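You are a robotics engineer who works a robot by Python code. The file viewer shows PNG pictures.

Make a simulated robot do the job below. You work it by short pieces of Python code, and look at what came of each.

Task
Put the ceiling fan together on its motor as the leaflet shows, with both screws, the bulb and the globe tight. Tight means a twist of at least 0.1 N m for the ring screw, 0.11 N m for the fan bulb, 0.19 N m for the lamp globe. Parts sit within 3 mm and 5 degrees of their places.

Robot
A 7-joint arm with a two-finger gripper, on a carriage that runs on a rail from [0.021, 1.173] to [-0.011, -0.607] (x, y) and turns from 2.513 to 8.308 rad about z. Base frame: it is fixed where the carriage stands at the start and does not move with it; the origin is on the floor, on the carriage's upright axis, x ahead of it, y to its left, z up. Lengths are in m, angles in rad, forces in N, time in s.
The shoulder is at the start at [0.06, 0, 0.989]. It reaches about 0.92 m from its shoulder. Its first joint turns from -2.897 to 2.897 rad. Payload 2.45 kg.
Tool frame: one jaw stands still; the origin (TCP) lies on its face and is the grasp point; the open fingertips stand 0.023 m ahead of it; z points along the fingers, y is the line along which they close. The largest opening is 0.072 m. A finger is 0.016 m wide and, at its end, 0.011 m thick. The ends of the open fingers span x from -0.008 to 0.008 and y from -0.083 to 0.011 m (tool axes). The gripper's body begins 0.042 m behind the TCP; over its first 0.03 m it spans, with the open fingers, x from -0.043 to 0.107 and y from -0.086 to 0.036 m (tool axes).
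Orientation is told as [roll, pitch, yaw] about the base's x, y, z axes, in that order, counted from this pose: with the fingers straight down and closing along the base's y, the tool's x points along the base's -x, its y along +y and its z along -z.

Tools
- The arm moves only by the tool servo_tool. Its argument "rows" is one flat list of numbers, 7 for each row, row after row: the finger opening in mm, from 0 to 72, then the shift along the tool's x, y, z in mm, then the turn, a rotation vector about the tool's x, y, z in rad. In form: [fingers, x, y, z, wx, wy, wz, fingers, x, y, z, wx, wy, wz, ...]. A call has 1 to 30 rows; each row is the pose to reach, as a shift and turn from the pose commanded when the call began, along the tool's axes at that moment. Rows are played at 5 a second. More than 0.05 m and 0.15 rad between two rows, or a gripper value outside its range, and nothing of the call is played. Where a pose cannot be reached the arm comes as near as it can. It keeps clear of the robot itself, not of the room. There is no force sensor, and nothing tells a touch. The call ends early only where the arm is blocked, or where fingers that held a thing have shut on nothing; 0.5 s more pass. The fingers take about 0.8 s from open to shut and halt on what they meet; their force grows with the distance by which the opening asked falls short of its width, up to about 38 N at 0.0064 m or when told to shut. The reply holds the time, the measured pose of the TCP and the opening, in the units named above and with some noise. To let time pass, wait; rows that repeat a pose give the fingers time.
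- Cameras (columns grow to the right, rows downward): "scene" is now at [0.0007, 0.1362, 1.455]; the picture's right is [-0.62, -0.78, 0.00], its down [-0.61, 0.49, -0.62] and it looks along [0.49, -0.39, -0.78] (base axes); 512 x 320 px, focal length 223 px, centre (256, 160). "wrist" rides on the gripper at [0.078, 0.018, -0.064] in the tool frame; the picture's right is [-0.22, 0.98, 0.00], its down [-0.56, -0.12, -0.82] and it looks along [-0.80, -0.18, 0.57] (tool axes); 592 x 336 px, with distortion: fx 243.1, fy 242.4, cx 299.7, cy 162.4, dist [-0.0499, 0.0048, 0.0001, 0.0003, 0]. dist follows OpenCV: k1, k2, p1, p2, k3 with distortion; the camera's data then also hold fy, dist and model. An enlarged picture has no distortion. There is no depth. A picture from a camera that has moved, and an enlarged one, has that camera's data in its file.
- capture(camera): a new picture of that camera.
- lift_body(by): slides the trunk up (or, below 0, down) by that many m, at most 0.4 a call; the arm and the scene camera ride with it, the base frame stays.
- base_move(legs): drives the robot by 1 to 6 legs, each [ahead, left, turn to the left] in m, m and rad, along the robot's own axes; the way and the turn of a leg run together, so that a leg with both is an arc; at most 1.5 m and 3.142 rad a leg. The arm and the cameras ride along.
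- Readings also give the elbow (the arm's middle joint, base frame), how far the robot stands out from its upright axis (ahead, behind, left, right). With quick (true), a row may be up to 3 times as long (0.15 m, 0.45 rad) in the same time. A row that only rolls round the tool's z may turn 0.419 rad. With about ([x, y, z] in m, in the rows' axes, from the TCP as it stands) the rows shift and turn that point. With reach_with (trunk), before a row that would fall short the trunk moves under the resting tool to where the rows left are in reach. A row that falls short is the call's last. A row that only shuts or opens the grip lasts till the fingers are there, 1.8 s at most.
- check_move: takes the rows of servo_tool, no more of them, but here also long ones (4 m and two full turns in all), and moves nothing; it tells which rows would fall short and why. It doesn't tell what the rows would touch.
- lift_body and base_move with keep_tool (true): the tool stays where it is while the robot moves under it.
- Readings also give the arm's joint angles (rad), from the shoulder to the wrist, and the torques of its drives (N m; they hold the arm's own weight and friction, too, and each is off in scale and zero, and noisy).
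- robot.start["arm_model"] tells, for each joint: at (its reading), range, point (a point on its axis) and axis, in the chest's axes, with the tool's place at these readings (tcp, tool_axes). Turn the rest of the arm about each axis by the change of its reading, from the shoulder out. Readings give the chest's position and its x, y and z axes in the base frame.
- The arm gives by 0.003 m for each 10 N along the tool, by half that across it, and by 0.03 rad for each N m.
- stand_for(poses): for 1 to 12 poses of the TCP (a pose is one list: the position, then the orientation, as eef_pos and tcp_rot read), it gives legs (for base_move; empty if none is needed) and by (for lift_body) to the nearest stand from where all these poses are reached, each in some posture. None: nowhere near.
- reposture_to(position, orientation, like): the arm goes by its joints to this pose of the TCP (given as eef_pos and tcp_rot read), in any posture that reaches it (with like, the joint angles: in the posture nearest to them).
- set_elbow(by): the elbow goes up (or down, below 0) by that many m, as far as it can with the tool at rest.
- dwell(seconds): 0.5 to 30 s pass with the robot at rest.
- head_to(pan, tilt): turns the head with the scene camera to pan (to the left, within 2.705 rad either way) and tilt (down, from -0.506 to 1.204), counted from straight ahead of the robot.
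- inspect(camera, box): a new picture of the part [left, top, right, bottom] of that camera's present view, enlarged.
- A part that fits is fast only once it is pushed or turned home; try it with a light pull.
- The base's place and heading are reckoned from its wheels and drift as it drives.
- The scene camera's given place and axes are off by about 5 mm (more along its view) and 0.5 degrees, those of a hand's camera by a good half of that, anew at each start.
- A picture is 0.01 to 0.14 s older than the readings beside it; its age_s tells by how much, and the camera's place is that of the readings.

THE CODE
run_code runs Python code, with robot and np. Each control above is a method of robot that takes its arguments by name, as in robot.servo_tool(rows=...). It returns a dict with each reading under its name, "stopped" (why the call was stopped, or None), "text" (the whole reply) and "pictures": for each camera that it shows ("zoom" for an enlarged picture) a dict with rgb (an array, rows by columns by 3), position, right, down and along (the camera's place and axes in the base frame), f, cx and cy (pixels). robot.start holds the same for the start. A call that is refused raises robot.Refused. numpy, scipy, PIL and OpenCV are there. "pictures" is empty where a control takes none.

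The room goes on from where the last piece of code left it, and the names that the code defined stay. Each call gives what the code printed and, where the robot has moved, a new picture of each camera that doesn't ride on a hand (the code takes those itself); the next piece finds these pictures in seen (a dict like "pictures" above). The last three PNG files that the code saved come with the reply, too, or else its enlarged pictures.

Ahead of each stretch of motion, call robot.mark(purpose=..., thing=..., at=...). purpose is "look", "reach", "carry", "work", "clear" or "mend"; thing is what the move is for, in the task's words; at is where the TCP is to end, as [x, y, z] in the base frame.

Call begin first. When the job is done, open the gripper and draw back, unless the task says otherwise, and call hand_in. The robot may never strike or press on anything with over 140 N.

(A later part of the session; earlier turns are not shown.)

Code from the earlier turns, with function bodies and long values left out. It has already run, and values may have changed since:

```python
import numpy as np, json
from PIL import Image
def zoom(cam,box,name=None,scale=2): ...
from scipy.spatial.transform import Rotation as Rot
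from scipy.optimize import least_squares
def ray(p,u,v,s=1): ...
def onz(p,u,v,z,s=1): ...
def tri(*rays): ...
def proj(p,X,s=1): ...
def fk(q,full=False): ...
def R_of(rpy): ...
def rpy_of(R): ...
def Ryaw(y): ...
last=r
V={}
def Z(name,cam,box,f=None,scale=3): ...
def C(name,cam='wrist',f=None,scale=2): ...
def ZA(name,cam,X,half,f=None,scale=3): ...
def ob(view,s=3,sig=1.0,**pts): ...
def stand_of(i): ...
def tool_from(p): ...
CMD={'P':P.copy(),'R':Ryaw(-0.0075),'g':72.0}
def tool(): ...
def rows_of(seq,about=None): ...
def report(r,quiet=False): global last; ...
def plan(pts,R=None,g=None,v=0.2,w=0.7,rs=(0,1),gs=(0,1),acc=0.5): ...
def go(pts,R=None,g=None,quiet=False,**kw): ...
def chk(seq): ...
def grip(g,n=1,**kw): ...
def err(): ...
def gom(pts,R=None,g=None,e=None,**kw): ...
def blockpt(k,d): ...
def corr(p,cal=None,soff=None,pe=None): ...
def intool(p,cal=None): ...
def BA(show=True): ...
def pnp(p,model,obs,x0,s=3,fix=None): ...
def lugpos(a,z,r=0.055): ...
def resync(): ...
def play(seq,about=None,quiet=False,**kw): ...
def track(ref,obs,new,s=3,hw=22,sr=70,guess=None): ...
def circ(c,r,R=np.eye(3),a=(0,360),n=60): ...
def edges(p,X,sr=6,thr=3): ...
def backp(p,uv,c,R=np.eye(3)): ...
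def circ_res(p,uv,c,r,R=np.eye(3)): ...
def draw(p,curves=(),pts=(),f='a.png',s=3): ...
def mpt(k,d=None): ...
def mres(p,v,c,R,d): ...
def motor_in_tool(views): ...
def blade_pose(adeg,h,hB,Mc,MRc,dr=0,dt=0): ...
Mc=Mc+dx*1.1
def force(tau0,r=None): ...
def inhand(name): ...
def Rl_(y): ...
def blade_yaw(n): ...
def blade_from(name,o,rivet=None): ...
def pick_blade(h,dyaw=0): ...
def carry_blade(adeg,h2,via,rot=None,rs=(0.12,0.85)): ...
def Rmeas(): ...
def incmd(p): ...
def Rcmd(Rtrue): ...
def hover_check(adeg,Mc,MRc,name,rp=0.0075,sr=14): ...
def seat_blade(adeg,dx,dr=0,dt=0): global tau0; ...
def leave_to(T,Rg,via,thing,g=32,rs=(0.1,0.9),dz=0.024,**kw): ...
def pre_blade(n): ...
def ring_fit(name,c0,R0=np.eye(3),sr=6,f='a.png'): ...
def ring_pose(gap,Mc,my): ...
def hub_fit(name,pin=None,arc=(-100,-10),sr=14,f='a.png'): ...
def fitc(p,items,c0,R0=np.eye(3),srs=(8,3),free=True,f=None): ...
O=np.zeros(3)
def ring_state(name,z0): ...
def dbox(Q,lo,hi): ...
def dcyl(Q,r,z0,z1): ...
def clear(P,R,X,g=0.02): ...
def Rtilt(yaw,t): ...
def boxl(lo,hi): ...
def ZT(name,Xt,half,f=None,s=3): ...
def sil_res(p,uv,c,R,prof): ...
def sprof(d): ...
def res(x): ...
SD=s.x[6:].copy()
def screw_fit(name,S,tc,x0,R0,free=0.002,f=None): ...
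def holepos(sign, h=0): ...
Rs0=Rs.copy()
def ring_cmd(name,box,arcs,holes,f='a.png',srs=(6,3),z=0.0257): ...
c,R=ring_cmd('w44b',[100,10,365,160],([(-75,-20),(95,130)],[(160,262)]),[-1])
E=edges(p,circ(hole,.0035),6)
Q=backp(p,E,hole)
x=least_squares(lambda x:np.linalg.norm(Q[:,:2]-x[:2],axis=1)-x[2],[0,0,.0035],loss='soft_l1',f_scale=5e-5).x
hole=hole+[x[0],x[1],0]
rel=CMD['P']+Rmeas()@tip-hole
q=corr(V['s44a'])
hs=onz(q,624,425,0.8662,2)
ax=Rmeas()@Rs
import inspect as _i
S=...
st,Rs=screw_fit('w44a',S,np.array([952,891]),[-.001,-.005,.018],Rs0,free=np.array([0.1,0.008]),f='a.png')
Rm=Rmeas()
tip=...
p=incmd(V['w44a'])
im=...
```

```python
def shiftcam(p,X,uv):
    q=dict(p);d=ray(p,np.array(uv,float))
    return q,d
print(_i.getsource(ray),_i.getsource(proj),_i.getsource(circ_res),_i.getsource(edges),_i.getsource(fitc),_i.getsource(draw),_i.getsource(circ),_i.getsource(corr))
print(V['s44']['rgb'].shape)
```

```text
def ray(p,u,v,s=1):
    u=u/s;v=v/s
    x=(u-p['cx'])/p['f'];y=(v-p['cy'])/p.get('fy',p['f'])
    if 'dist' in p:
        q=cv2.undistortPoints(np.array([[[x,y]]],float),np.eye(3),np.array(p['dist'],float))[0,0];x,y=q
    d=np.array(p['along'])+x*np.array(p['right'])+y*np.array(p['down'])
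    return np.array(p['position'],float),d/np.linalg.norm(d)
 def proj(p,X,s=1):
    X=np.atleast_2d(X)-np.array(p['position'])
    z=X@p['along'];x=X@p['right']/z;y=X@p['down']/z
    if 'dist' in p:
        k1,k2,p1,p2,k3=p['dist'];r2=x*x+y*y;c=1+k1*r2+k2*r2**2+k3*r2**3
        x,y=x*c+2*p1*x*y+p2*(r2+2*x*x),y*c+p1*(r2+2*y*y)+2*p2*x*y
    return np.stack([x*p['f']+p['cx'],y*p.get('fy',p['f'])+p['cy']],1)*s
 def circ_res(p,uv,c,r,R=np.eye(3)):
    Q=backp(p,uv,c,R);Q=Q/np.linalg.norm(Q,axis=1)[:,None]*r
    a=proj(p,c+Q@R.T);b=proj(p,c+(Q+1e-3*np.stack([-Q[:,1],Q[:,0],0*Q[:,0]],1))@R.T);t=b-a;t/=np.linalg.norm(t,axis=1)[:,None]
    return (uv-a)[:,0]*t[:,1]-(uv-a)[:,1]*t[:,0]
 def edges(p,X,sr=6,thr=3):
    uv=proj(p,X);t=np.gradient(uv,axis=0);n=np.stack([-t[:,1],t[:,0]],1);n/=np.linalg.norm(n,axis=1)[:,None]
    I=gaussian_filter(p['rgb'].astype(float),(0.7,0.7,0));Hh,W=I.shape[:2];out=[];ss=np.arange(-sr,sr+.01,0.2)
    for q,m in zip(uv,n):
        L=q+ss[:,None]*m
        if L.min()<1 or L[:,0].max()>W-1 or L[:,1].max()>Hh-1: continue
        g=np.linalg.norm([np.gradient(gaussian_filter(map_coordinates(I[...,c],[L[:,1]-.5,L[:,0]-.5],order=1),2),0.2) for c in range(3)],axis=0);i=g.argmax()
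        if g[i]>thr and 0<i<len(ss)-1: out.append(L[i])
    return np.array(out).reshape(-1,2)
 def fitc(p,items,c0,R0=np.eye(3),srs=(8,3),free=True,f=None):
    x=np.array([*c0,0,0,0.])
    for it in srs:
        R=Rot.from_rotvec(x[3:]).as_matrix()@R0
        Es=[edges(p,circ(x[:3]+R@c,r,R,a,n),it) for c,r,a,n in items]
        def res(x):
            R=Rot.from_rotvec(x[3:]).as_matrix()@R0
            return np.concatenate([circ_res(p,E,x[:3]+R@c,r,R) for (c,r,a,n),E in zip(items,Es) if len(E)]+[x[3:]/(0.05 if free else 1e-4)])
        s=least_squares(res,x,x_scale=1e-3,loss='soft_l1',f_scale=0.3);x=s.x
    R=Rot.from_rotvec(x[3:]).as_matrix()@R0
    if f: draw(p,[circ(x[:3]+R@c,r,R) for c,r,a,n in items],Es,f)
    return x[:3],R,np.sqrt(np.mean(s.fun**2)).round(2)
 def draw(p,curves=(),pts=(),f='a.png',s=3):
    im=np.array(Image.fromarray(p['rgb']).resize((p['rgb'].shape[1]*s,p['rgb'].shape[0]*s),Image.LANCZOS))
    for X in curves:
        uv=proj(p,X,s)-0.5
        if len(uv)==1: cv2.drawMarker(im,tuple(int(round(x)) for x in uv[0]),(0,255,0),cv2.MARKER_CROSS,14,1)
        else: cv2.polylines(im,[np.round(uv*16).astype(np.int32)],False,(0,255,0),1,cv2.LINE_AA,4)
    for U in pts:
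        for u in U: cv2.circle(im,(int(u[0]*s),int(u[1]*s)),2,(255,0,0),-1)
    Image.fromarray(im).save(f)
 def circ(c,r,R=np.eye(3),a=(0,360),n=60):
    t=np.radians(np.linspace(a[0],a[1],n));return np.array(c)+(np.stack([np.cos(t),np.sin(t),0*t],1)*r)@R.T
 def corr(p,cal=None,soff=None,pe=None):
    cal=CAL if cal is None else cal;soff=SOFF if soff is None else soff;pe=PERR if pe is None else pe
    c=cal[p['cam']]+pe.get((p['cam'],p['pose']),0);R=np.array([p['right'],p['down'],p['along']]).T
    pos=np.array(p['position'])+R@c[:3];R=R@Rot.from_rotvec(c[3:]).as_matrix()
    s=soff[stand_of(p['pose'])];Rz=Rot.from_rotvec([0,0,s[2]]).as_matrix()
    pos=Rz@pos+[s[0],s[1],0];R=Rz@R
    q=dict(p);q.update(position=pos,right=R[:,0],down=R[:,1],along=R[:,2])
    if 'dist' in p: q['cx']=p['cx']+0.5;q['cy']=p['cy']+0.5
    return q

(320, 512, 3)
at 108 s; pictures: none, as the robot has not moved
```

```python
def pin_to(p,X,uv,s=3):
    q=dict(p);o,d=ray(p,uv[0],uv[1],s);t=(X-o)@d;q['position']=X-d*t;return q
pw=incmd(V['w44a']);print(proj(pw,hole,3))
ps=pin_to(corr(V['s44']),hole,(914.5,638.5))
crop=lambda L:(np.array(L)/2+[700,180])/3
Sw=crop([(390,474),(300,517),(470,503),(247,610),(262,745),(280,880),(300,1030),(541,570),(560,722),(585,890),(606,1050),(262,1187),(440,1112),(550,1105),(640,1116)])
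Tw=crop([(289,1445),(330,1388),(400,1350),(480,1331),(560,1325),(640,1331),(325,1492),(560,1506),(620,1485)])
Ss=np.array([(877,523),(893,547),(906,570),(902,594),(868,615)])/3
R0=Rm@Rs
def res(x):
    R=Rot.from_rotvec([x[3],x[4],0]).as_matrix()@R0
    return np.concatenate([sil_res(pw,Sw,x[:3],R,sprof(SD))/6e-5,circ_res(pw,Tw,x[:3],x[5],R)/0.5,sil_res(ps,Ss,x[:3],R,sprof(SD))/1.5e-4])
s=least_squares(res,[*(CMD['P']+Rm@st),0,0,.0045],x_scale=1e-3,loss='soft_l1');R=Rot.from_rotvec([s.x[3],s.x[4],0]).as_matrix()@R0
print(s.fun.round(1),np.sqrt(np.diag(np.linalg.inv(s.jac.T@s.jac)))*1e3,s.x[5])
print('top in tool',Rm.T@(s.x[:3]-CMD['P'])*1e3,'axis',R[:,2],'tip-hole',(s.x[:3]-R[:,2]*SD[5]-hole)*1e3)
cs=[circ(s.x[:3]+R@[0,0,z],r,R) for r,z in sprof(SD)]+[circ(hole,.0035)]
draw(pw,cs,[Sw,Tw],'a.png');draw(ps,cs,[Ss],'b.png')
```

```text
[[862.1187 269.1761]]
[  1.9  -0.7  -0.8   0.3   1.1   1.    1.    3.3   2.4   2.1   1.3  -2.1 -22.6 -19.7  -0.9  -0.2   0.2  -0.7  -0.4  -0.3  -1.2   0.9   1.    1.9
   0.8   0.4  -0.5  -0.1   0. ] [0.2101 0.1696 0.1212 7.1921 6.1499 0.0855] 0.0043039066593668586
top in tool [-0.535  -4.5768 17.1588] axis [-0.058   0.0232  0.998 ] tip-hole [-0.3749  0.4914  8.5348]
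at 108 s; pictures: a.png, b.png
```

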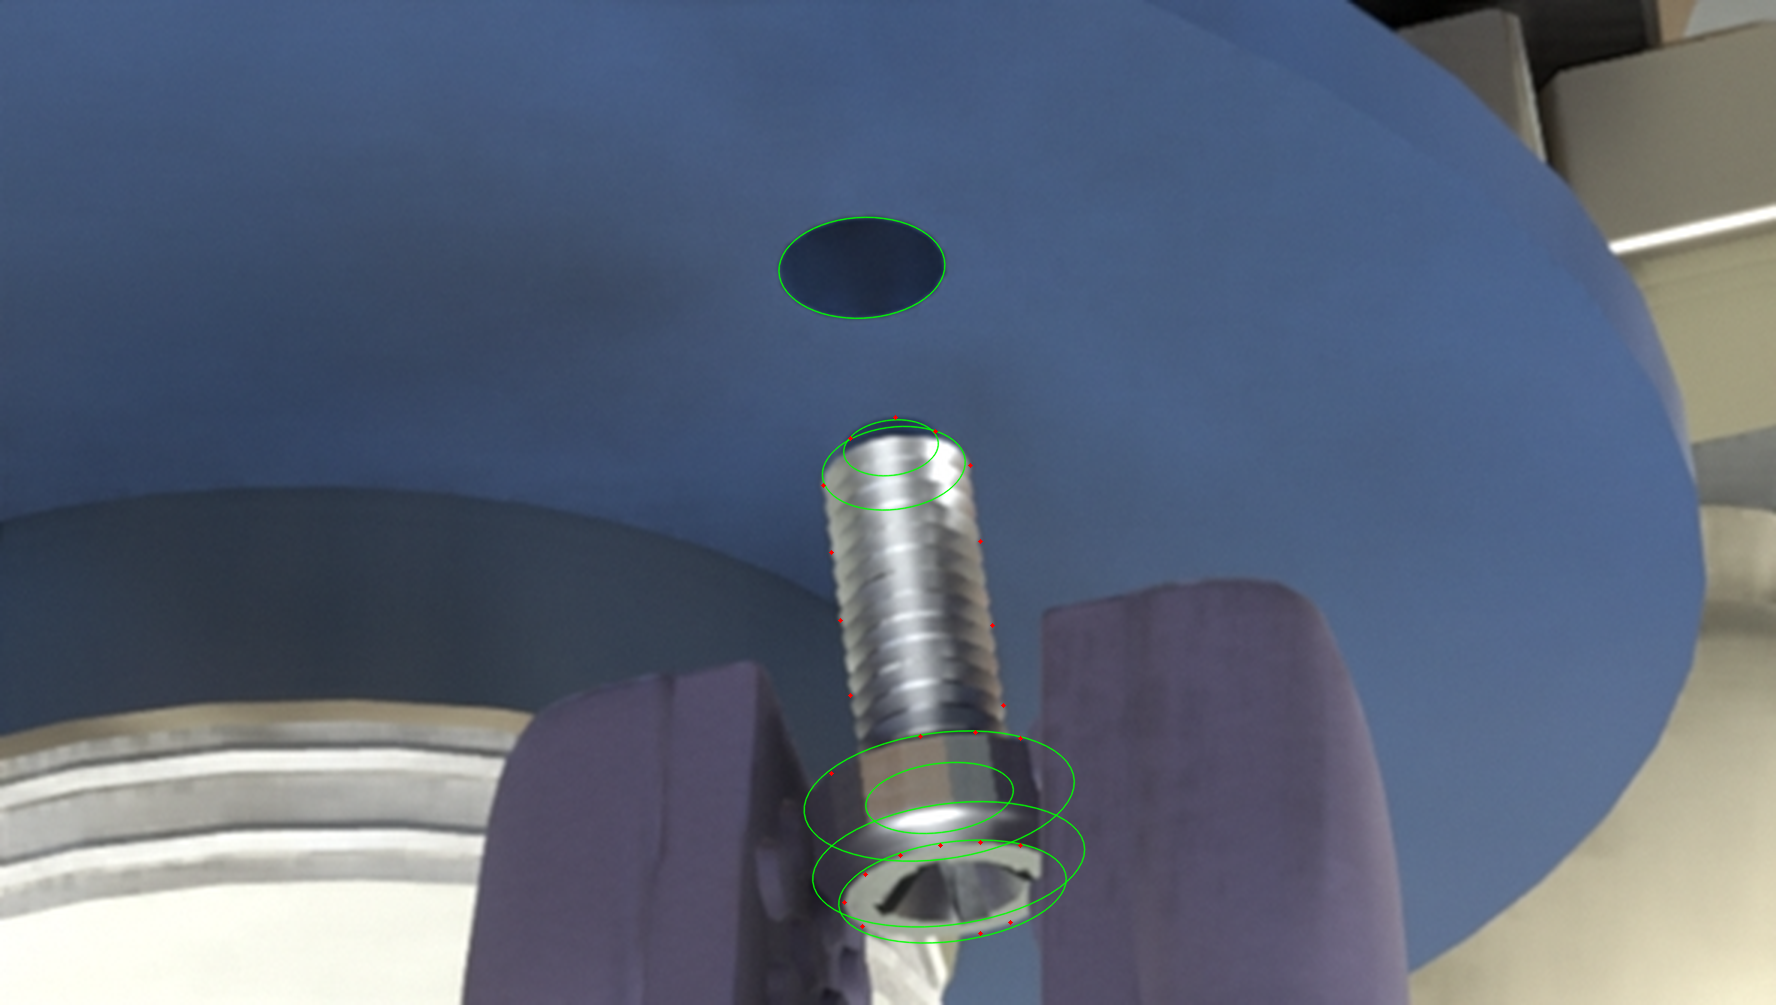

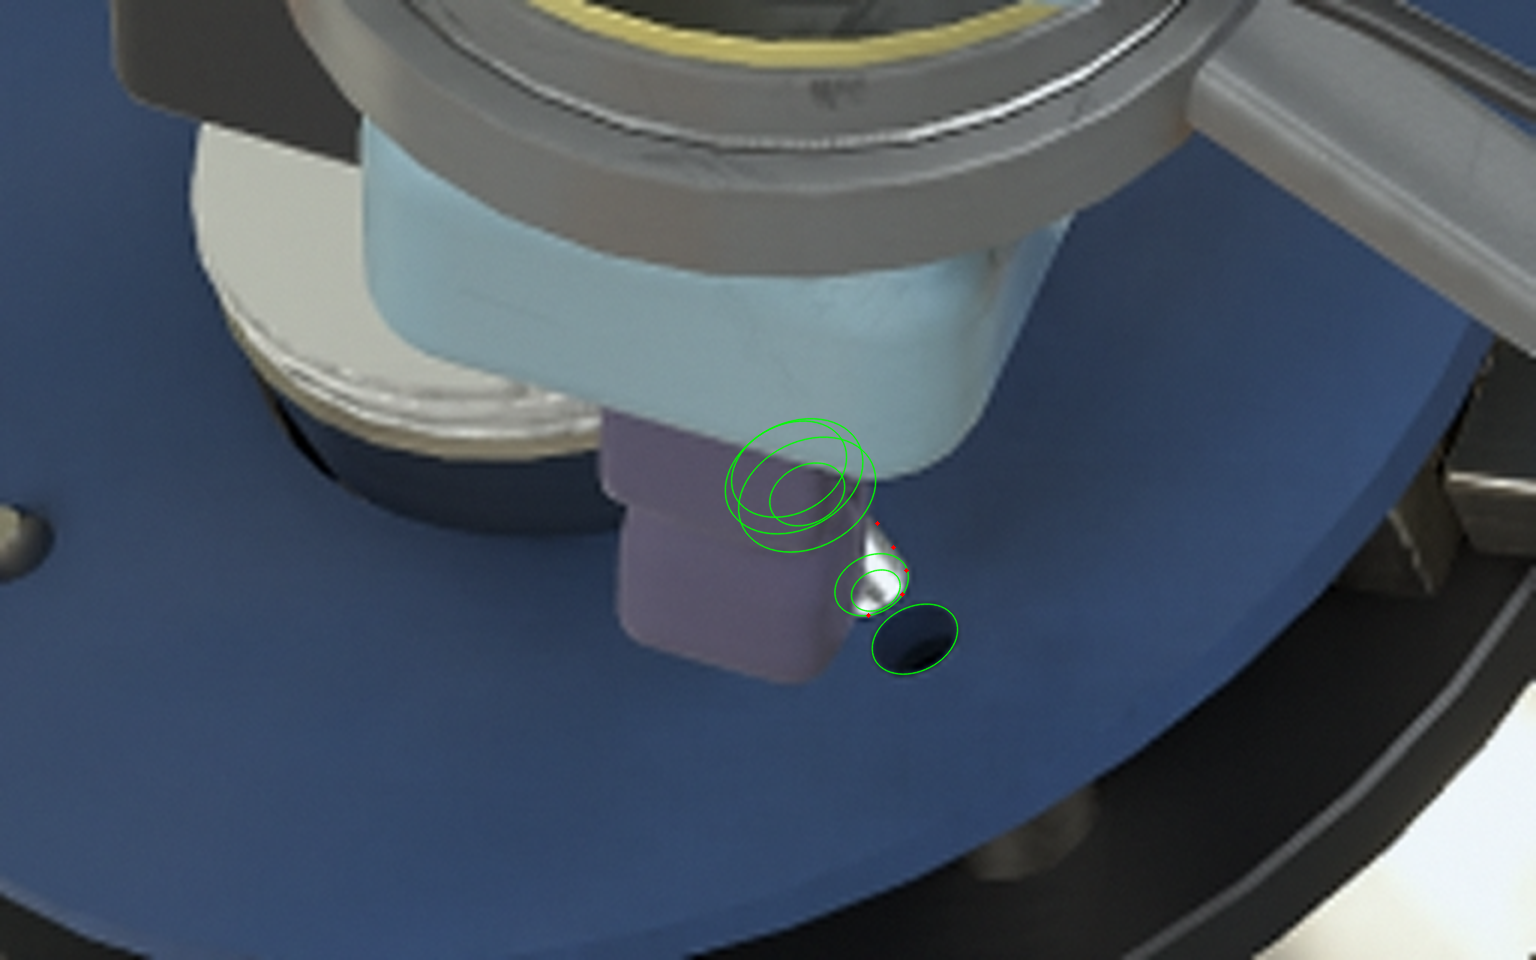

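```python
tipW=hole+np.array([-.25,.5,8.3])*1e-3
tipT=CMD['R'].T@(tipW-CMD['P']);ax=np.array([-.047,.033,.998]);axT=CMD['R'].T@ax
Rn=Rot.from_rotvec(np.cross(ax,[0,0,1])).as_matrix()@CMD['R']
print(tipT*1e3,Rn@axT)
for c in [(.008,0,.023),(-.008,0,.023),(.008,-.02,.023),(.008,.011,.023)]: print(c,(Rn@(np.array(c)-tipT))*1e3)
Pn=hole+[0,0,.001]-Rn@tipT
robot.mark(purpose='carry',thing='ring screw',at=[float(x) for x in Pn-[0,0,.009]])
go(Pn,Rn,v=0.03,w=0.2)
tauA=np.array(last['joint torques'])
ZT('w45a',tipT+[0,0,-.005],0.02,'a.png');ZA('s45','scene',hole+[0,0,0.015],0.04,'b.png')
```

```text
[ 6.6783 -5.8336 36.411 ] [-0.      0.      0.9997]
(0.008, 0, 0.023) [-7.9738 -0.6942 12.3113]
(-0.008, 0, 0.023) [ 2.7942  9.6004 18.1483]
(0.008, -0.02, 0.023) [  6.1418 -14.8177  11.1805]
(0.008, 0.011, 0.023) [-15.7374   7.0737  12.9332]
t 109.3 stopped None P [ 0.4727 -0.1873  0.9024] rpy [ 0.0594 -0.3721  0.7659] g 0.0096 
  err mm [-0.9199  0.1252 -1.3702] rot [-0.0018  0.0001  0.0025] 
  q [0.394, 0.569, 0.812, 2.227, -0.827, 0.293, 0.122] tau [1.73, -15.22, 3.94, -7.16, -0.07, -0.45, 0.23]
at 109 s; pictures: scene, a.png, b.png
```

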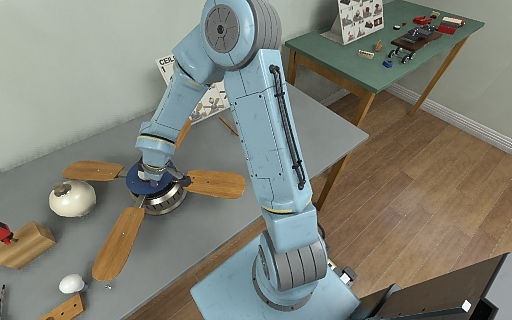

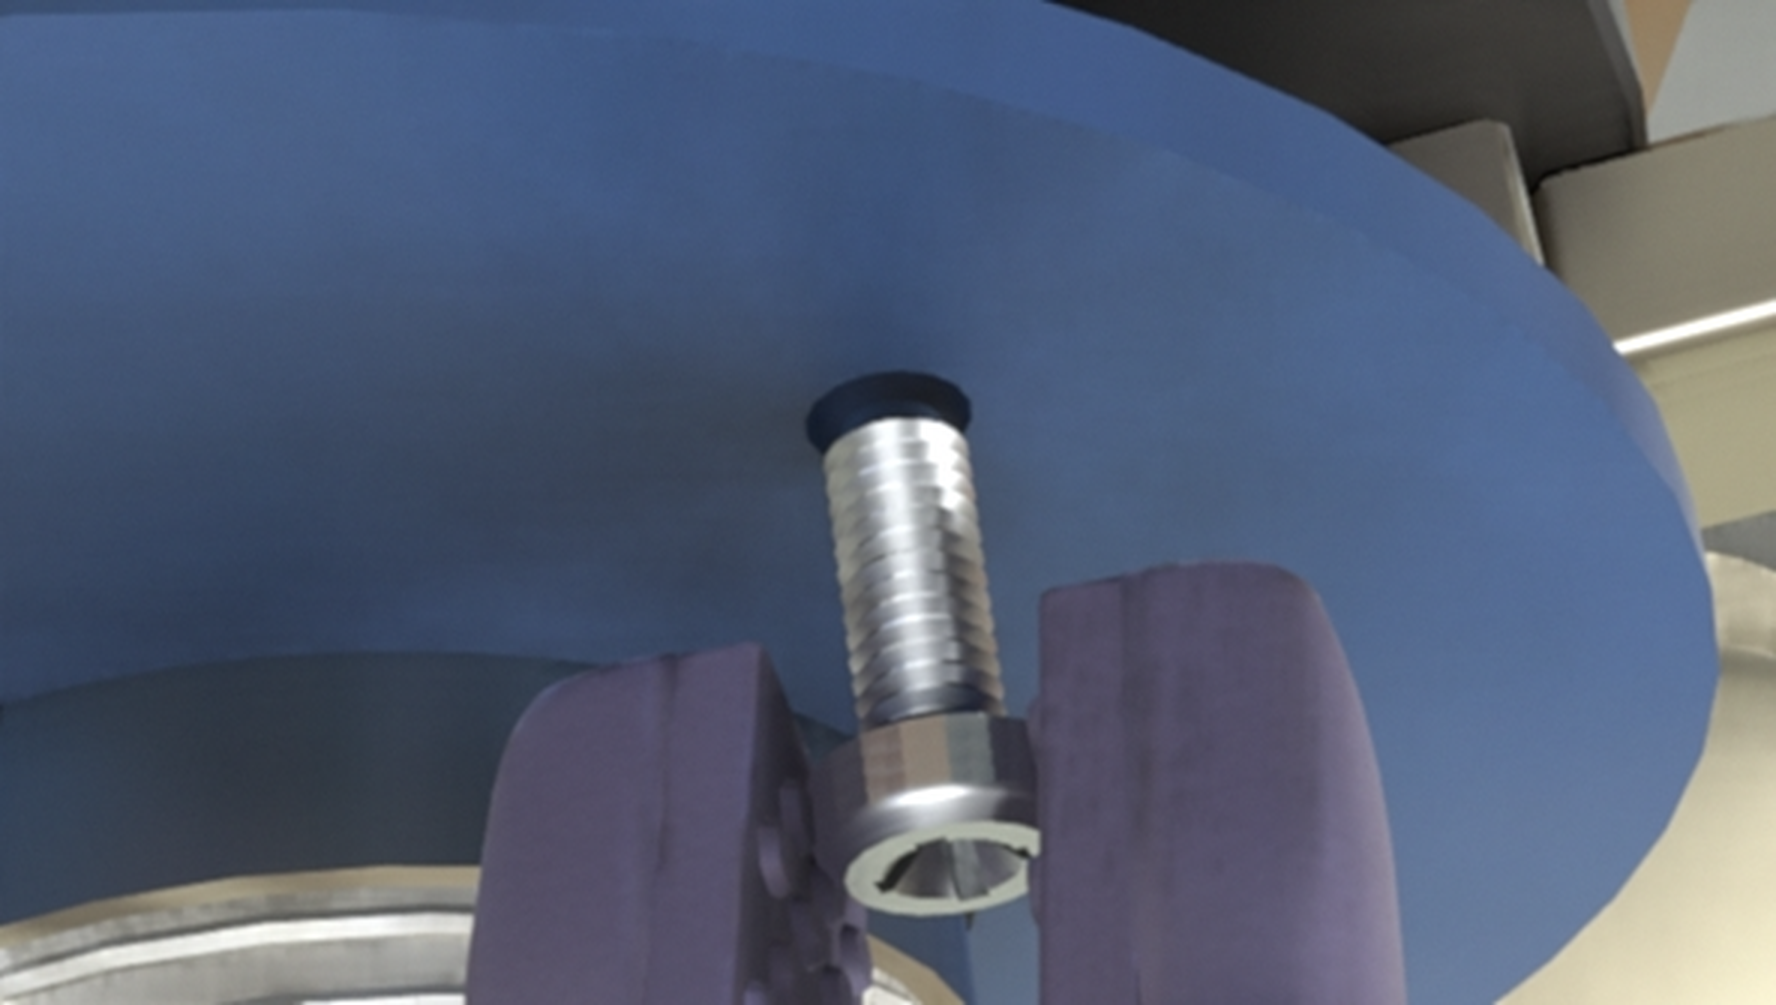

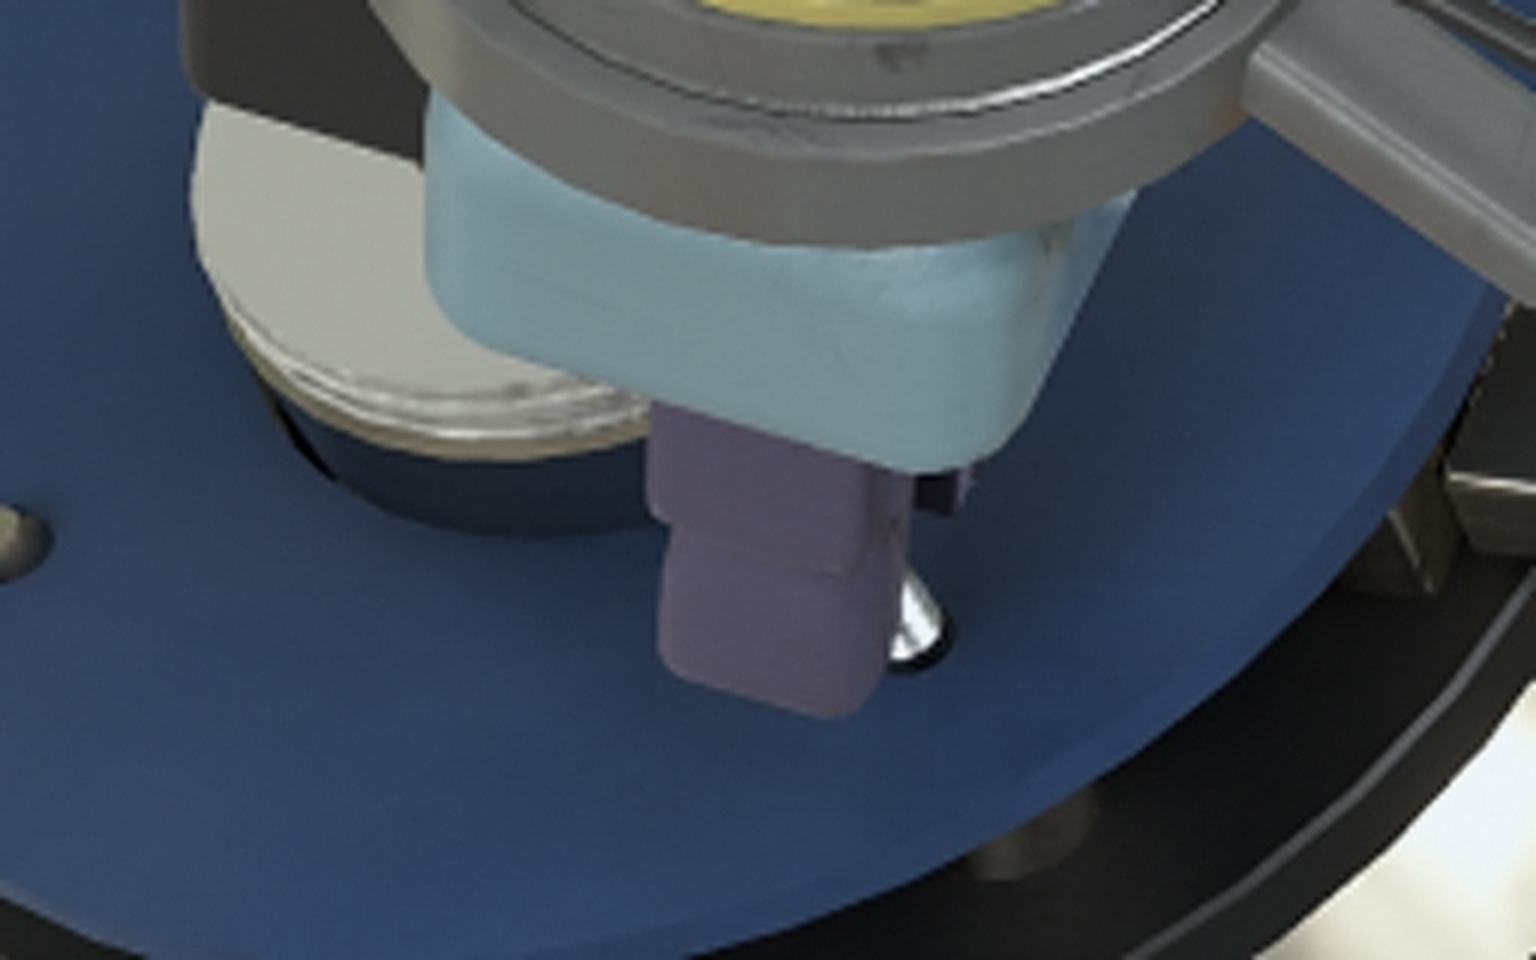

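```python
go(CMD['P']+[0.0001,-0.0001,-0.0095],v=0.02)
print(force(tauA))
ZT('w46a',tipT+[0,0,-.005],0.02,'a.png');C('w46','wrist','b.png')
```

```text
t 110.8 stopped None P [ 0.4732 -0.1885  0.8934] rpy [ 0.0589 -0.3722  0.765 ] g 0.0096 
  err mm [-0.5438 -0.9717 -0.8544] rot [-0.0021 -0.0003  0.0014] 
  q [0.358, 0.576, 0.761, 2.234, -0.841, 0.253, 0.15] tau [1.64, -16.2, 4.26, -6.59, 0.06, -0.28, 0.26]
[ 2.7   0.86 -3.29 -0.02 -0.04  0.02]
at 111 s; pictures: scene, a.png, b.png
```

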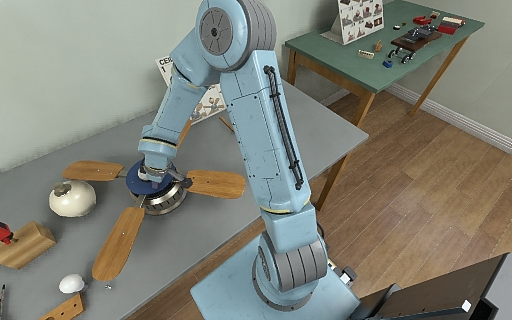

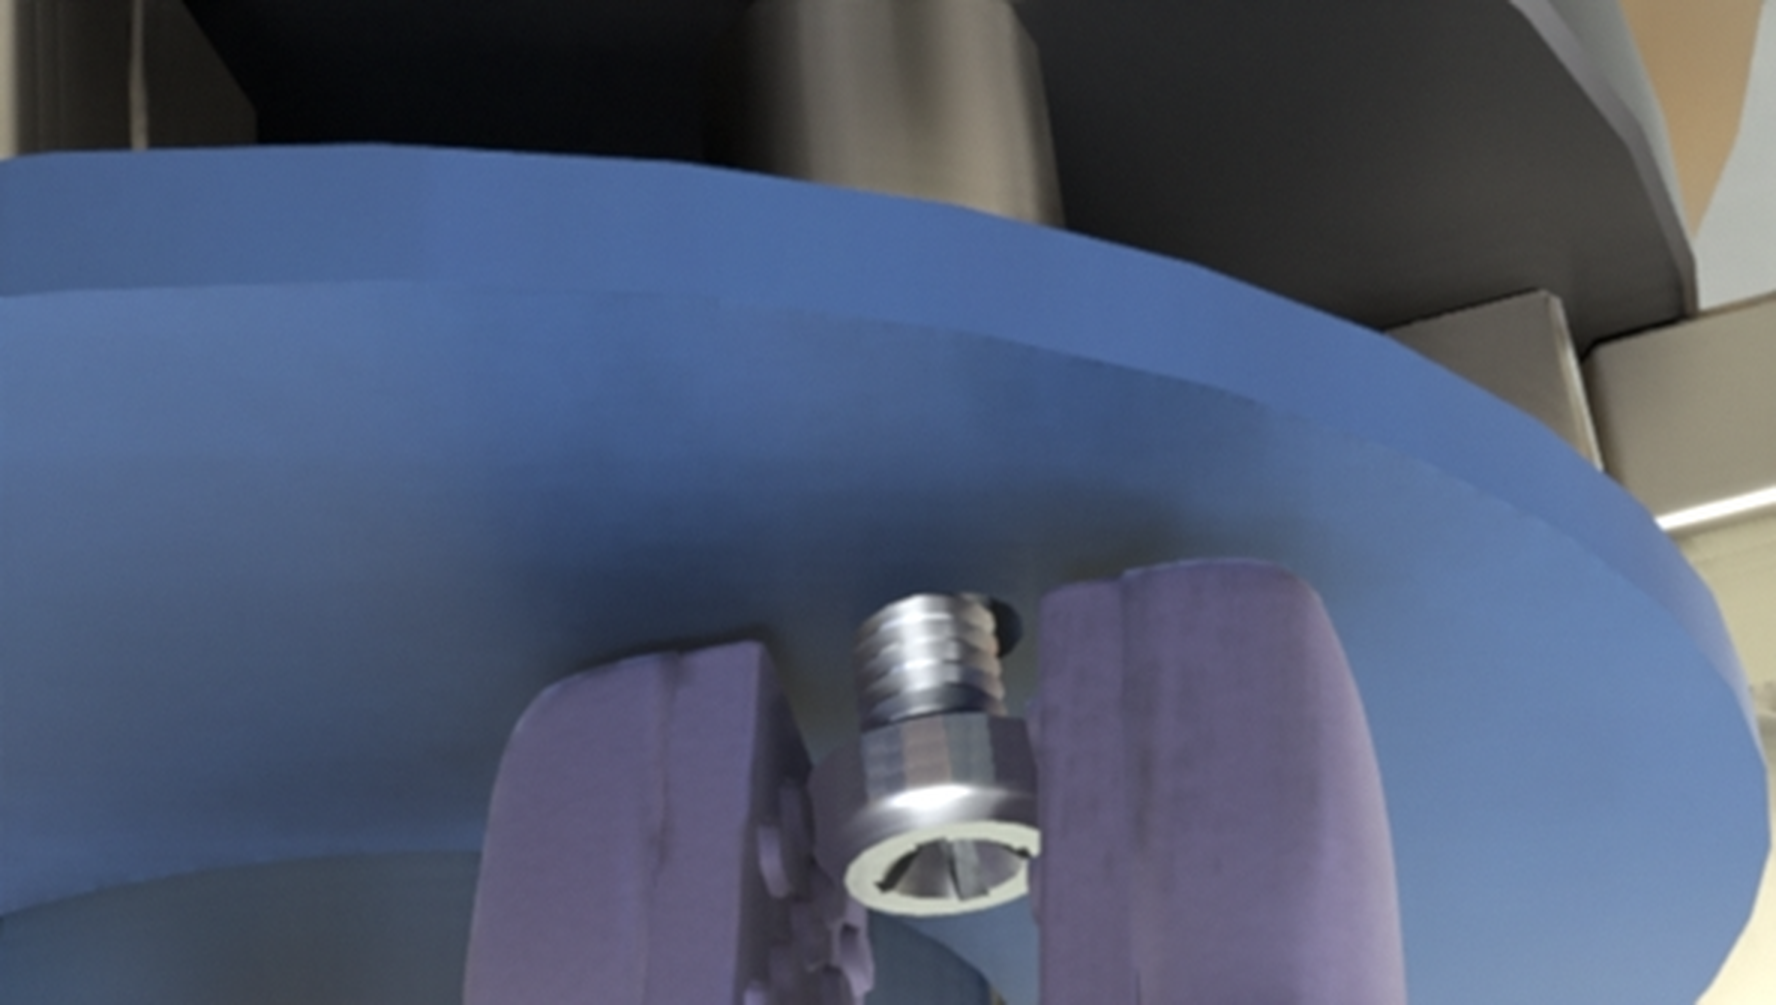

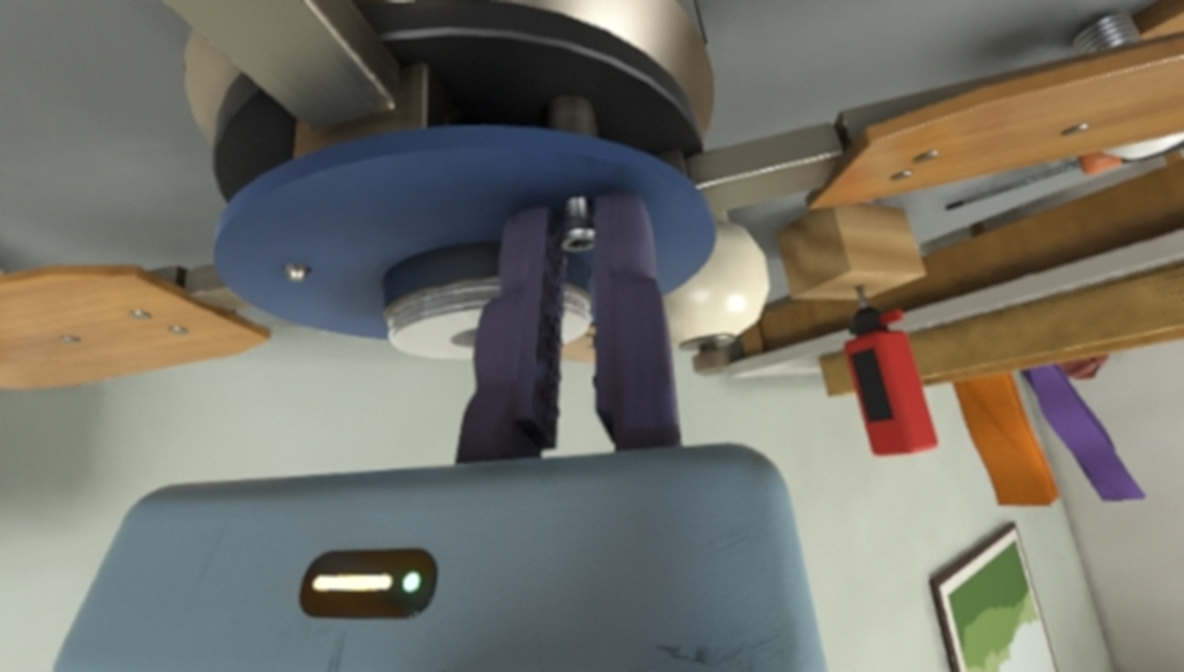

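```python
robot.mark(purpose='reach',thing='ring screw',at=[float(x) for x in hole+[0,0,.03]])
y=CMD['R'][:,1]
P0=CMD['P']+y*0.0004+[0,0,-.001]
play([(P0,CMD['R'],0),(P0,CMD['R'],15),(P0+y*0.0012,CMD['R'],15),(P0+y*0.0025+[0,0,.001],CMD['R'],15)])
ZT('w47a',tipT+[0,0,-.005],0.02,'a.png')
print(robot.start['arm_model'])
```

```text
t 112.3 stopped None P [ 0.4716 -0.1861  0.8945] rpy [ 0.059  -0.3734  0.7639] g 0.0143 
  err mm [-0.1144 -0.5727  0.0908] rot [-0.0012 -0.0011  0.0004] 
  q [0.349, 0.572, 0.757, 2.236, -0.84, 0.251, 0.159] tau [0.93, -15.99, 4.02, -6.92, 0.02, -0.35, 0.24]
{'at': [1.50849, 0.15813, 0.16947, 1.85319, -0.40527, 1.3364, -1.70431], 'range': [[-2.86234, 2.86234], [-1.46608, 2.05949], [-2.56563, 2.56563], [0.03491, 2.56563], [-2.86234, 2.86234], [-2.86234, 2.86234], [-3.00197, 3.00197]], 'point': [[0.06, 0.0, -0.1684], [0.06, 0.0, 0.0], [0.0612, -0.0191, 0.1202], [0.0728, -0.1005, 0.3949], [0.0981, -0.2077, 0.3855], [0.146, -0.4015, 0.2921], [0.146, -0.4015, 0.2221]], 'axis': [[0.0, 0.0, -1.0], [0.9981, 0.0624, 0.0], [0.0098, -0.1571, 0.9875], [0.9734, 0.2277, 0.0265], [0.2172, -0.8792, -0.4241], [0.8582, -0.1156, -0.5001], [0.0001, -0.0001, -1.0]], 'slides': [False, False, False, False, False, False, False], 'tcp': [0.146, -0.4015, 0.1105], 'tool_axes': [[-1.0, 0.0003, -0.0001], [0.0003, 1.0, -0.0001], [0.0001, -0.0001, -1.0]]}
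at 112 s; pictures: scene, a.png
```

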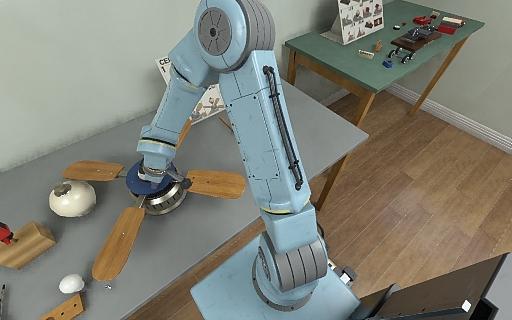

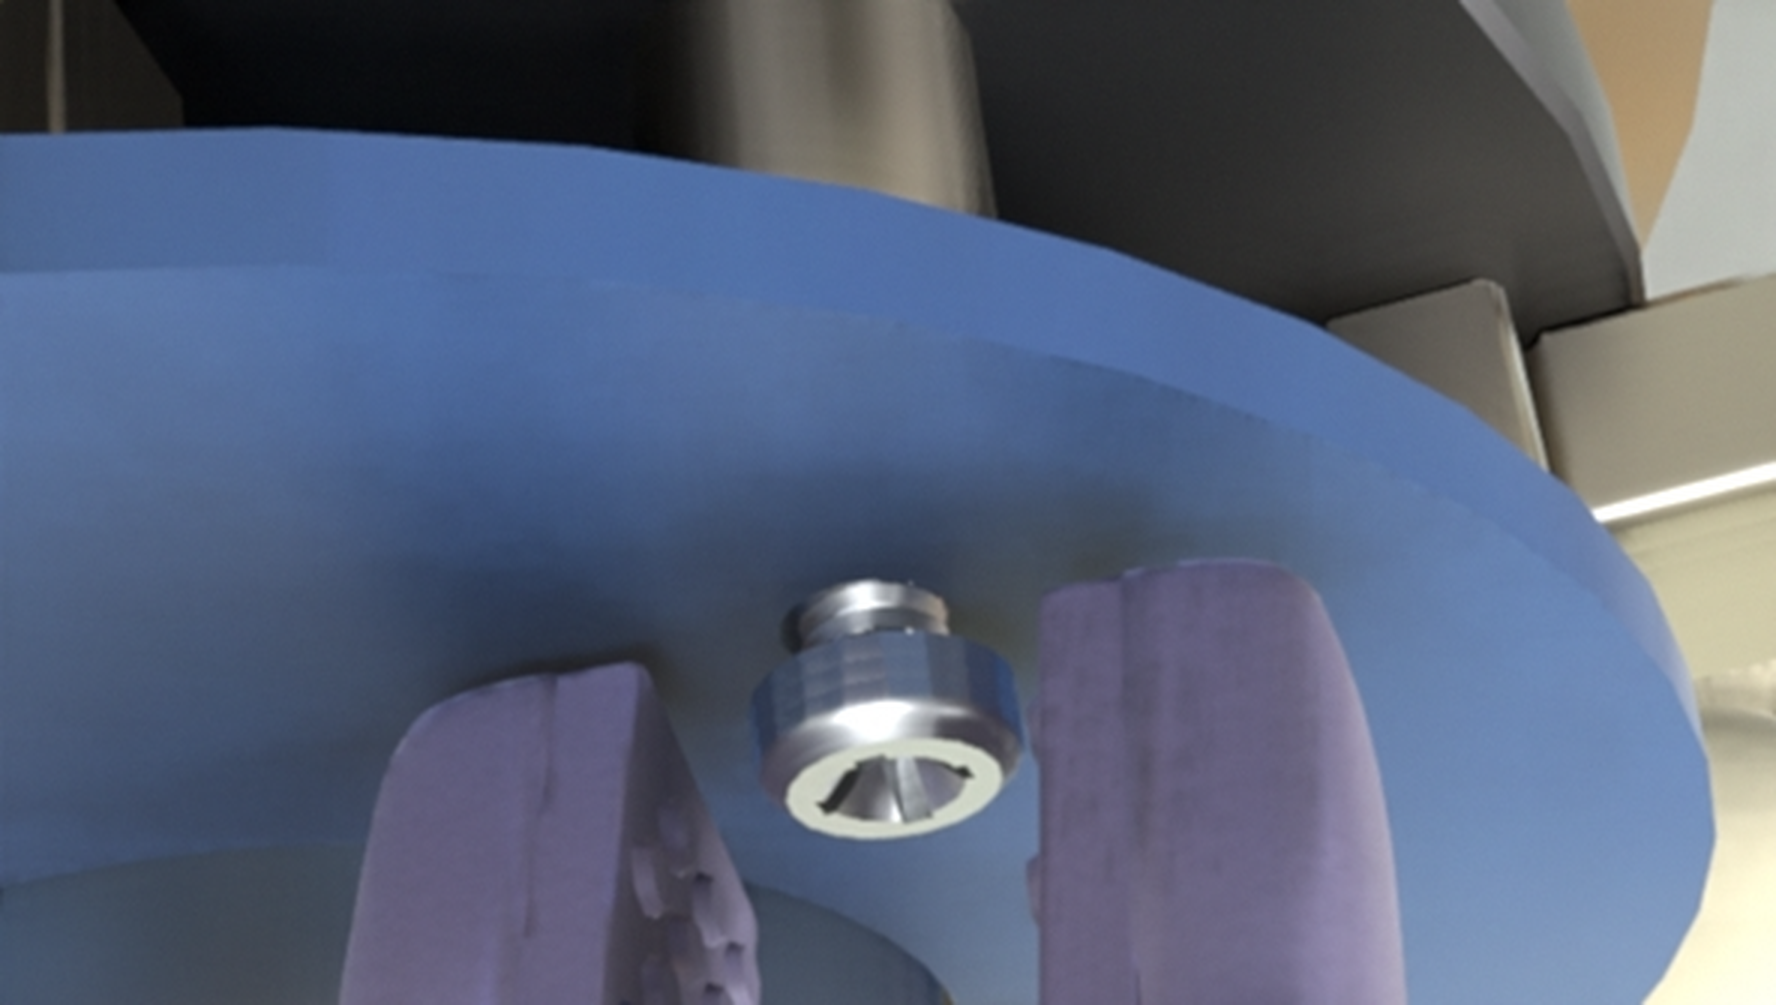

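```python
c,R=ring_cmd('w47b',(95,50,370,180),([(150,310)],[(170,280)]),[],f='a.png')
holeA=c+R@[-.057,0,0];print(holeA)
p=incmd(V['w47a']);print(proj(p,holeA,3))
def head_fit(name,X0,f=None,frame=incmd,srs=(10,4,2)):
    p=frame(V[name]);c,R,e=fitc(p,[(O,.0043,(0,360),50)],X0,srs=srs,free=False,f=f);return c,e
o,d=ray(p,894,788,3);t=((holeA-o)[:2]@d[:2])/(d[:2]@d[:2]);X=o+t*d;print('top on axis',(X-holeA)*1e3)
hc,e=head_fit('w47a',X,'b.png');print((hc-holeA)*1e3,e)
```

```text
ring [ 0.5369 -0.1856  0.8675] [ 0.0012 -0.0012 -0.012 ] 0.45
[ 0.4799 -0.1849  0.8674]
[[876.7509 629.4062]]
top on axis [ 0.0823 -0.1236  7.122 ]
[-1.55   -1.1765  8.1506] 0.23
at 112 s; pictures: a.png, b.png
```

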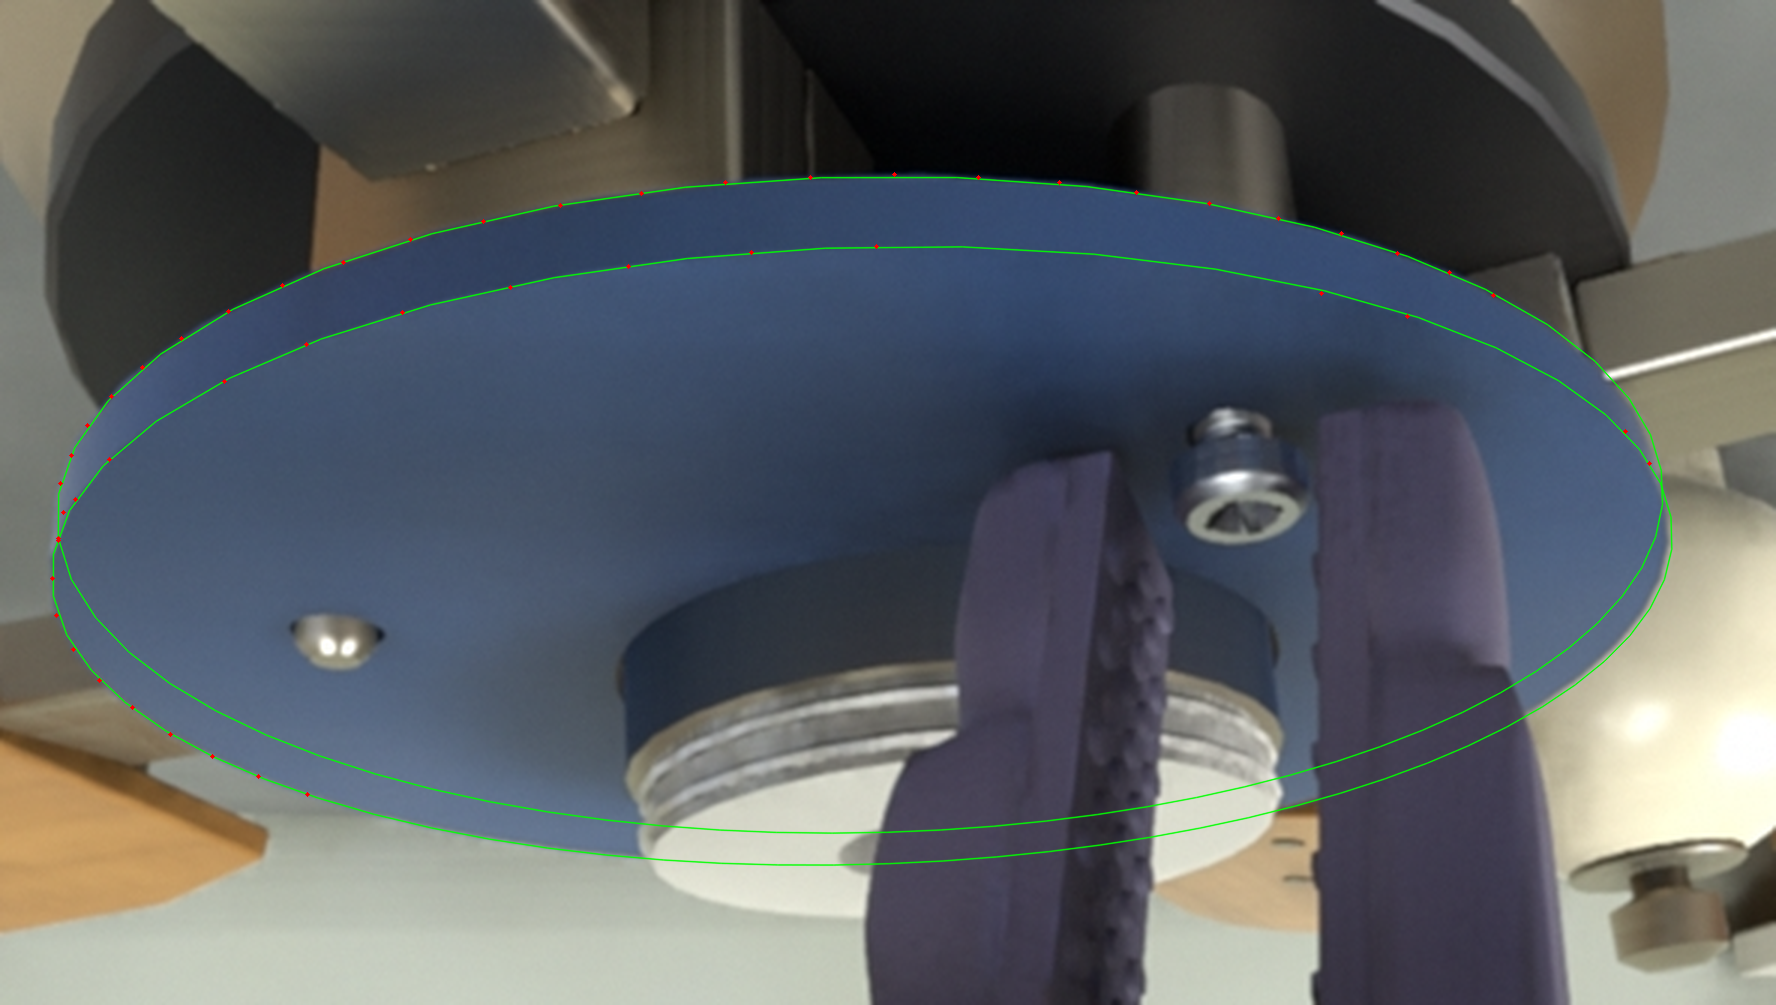

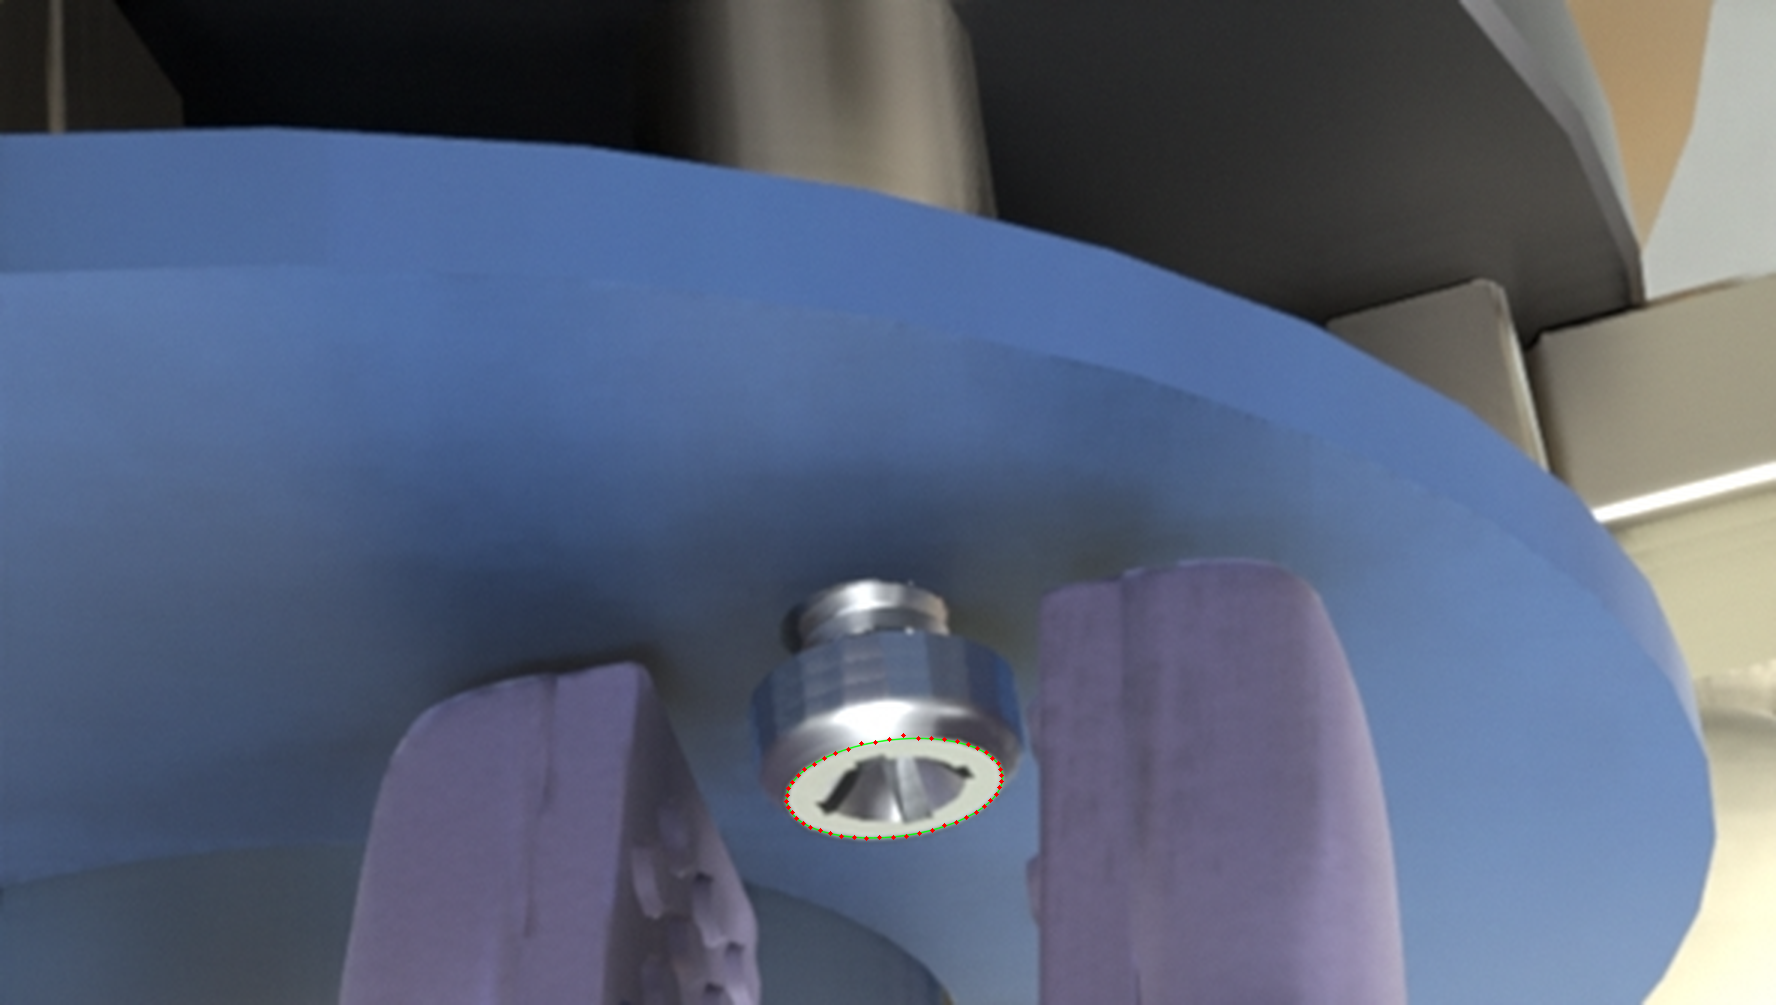

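```python
pt=intool(V['w47a'])
for uv in [(640,662),(1043,597),(1250,562),(440,703)]:
    o,d=ray(pt,*uv,3);print(uv,(o+d*(0.008-o[0])/d[0])*1e3)
def ik(P,R,q0=None):
    q=np.array(last['joint angles'] if q0 is None else q0,float)
    P0,R0=fk(np.array(last['joint angles']));Rc=CMD['R']@R0.T;tc=CMD['P']-Rc@P0
    Pc=Rc.T@(P-tc);Rr=Rc.T@R
    for i in range(200):
        p,r,pts,axs=fk(q,True);J=np.concatenate([np.cross(axs,p-pts),axs],1).T
        e=np.concatenate([Pc-p,Rot.from_matrix(Rr@r.T).as_rotvec()]);dq=np.linalg.pinv(J)@e
        q+=dq*min(1,0.05/max(1e-9,np.abs(dq).max()))
    return q,np.linalg.norm(e)
axA=np.array([0.4803,-0.1850,0.8670])
def axpose(A,yaw,off,h):  # tool upright, axis at tool y=-off, fingertips h above A
    R=Ryaw(yaw);return A+[0,0,h]-R@np.array([0,-off,0.023]),R
P,R=axpose(axA,0.9,0.0072,0.003);print(ik(P,R),P-CMD['P'])
print('head in tool now',CMD['R'].T@(X-CMD['P'])*1e3)
seq=plan([P],R,w=0.6,acc=0.3)
for Pp,Rr,g in seq:
    cs=np.array([(x,y,.023) for x in(-.008,.008) for y in(-.025,.011)])@Rr.T+Pp
    print((cs[:,2].min()-axA[2])*1e3,Rr.T@(X-Pp)*1e3)
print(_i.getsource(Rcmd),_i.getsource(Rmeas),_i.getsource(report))
```

```text
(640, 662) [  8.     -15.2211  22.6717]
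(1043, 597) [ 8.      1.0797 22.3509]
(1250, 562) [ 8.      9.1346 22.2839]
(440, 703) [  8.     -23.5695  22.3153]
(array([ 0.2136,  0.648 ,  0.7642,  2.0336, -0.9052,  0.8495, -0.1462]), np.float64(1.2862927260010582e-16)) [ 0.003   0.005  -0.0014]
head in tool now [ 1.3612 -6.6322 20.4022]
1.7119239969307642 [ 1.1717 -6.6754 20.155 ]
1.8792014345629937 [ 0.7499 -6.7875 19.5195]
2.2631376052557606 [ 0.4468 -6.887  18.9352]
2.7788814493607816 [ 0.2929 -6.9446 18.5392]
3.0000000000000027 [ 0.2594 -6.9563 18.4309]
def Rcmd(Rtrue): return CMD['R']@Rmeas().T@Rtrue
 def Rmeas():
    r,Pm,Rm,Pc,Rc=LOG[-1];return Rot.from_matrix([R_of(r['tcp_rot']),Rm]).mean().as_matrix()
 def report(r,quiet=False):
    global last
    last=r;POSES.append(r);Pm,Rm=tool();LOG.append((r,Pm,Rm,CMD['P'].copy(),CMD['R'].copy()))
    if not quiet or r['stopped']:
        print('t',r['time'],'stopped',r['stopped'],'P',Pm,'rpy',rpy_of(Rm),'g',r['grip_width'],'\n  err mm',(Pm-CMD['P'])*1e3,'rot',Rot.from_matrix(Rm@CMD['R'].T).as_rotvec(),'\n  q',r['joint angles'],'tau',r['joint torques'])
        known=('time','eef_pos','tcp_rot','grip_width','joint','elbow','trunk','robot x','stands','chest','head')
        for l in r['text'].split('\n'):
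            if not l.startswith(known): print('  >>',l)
at 112 s; pictures: none, as the robot has not moved
```

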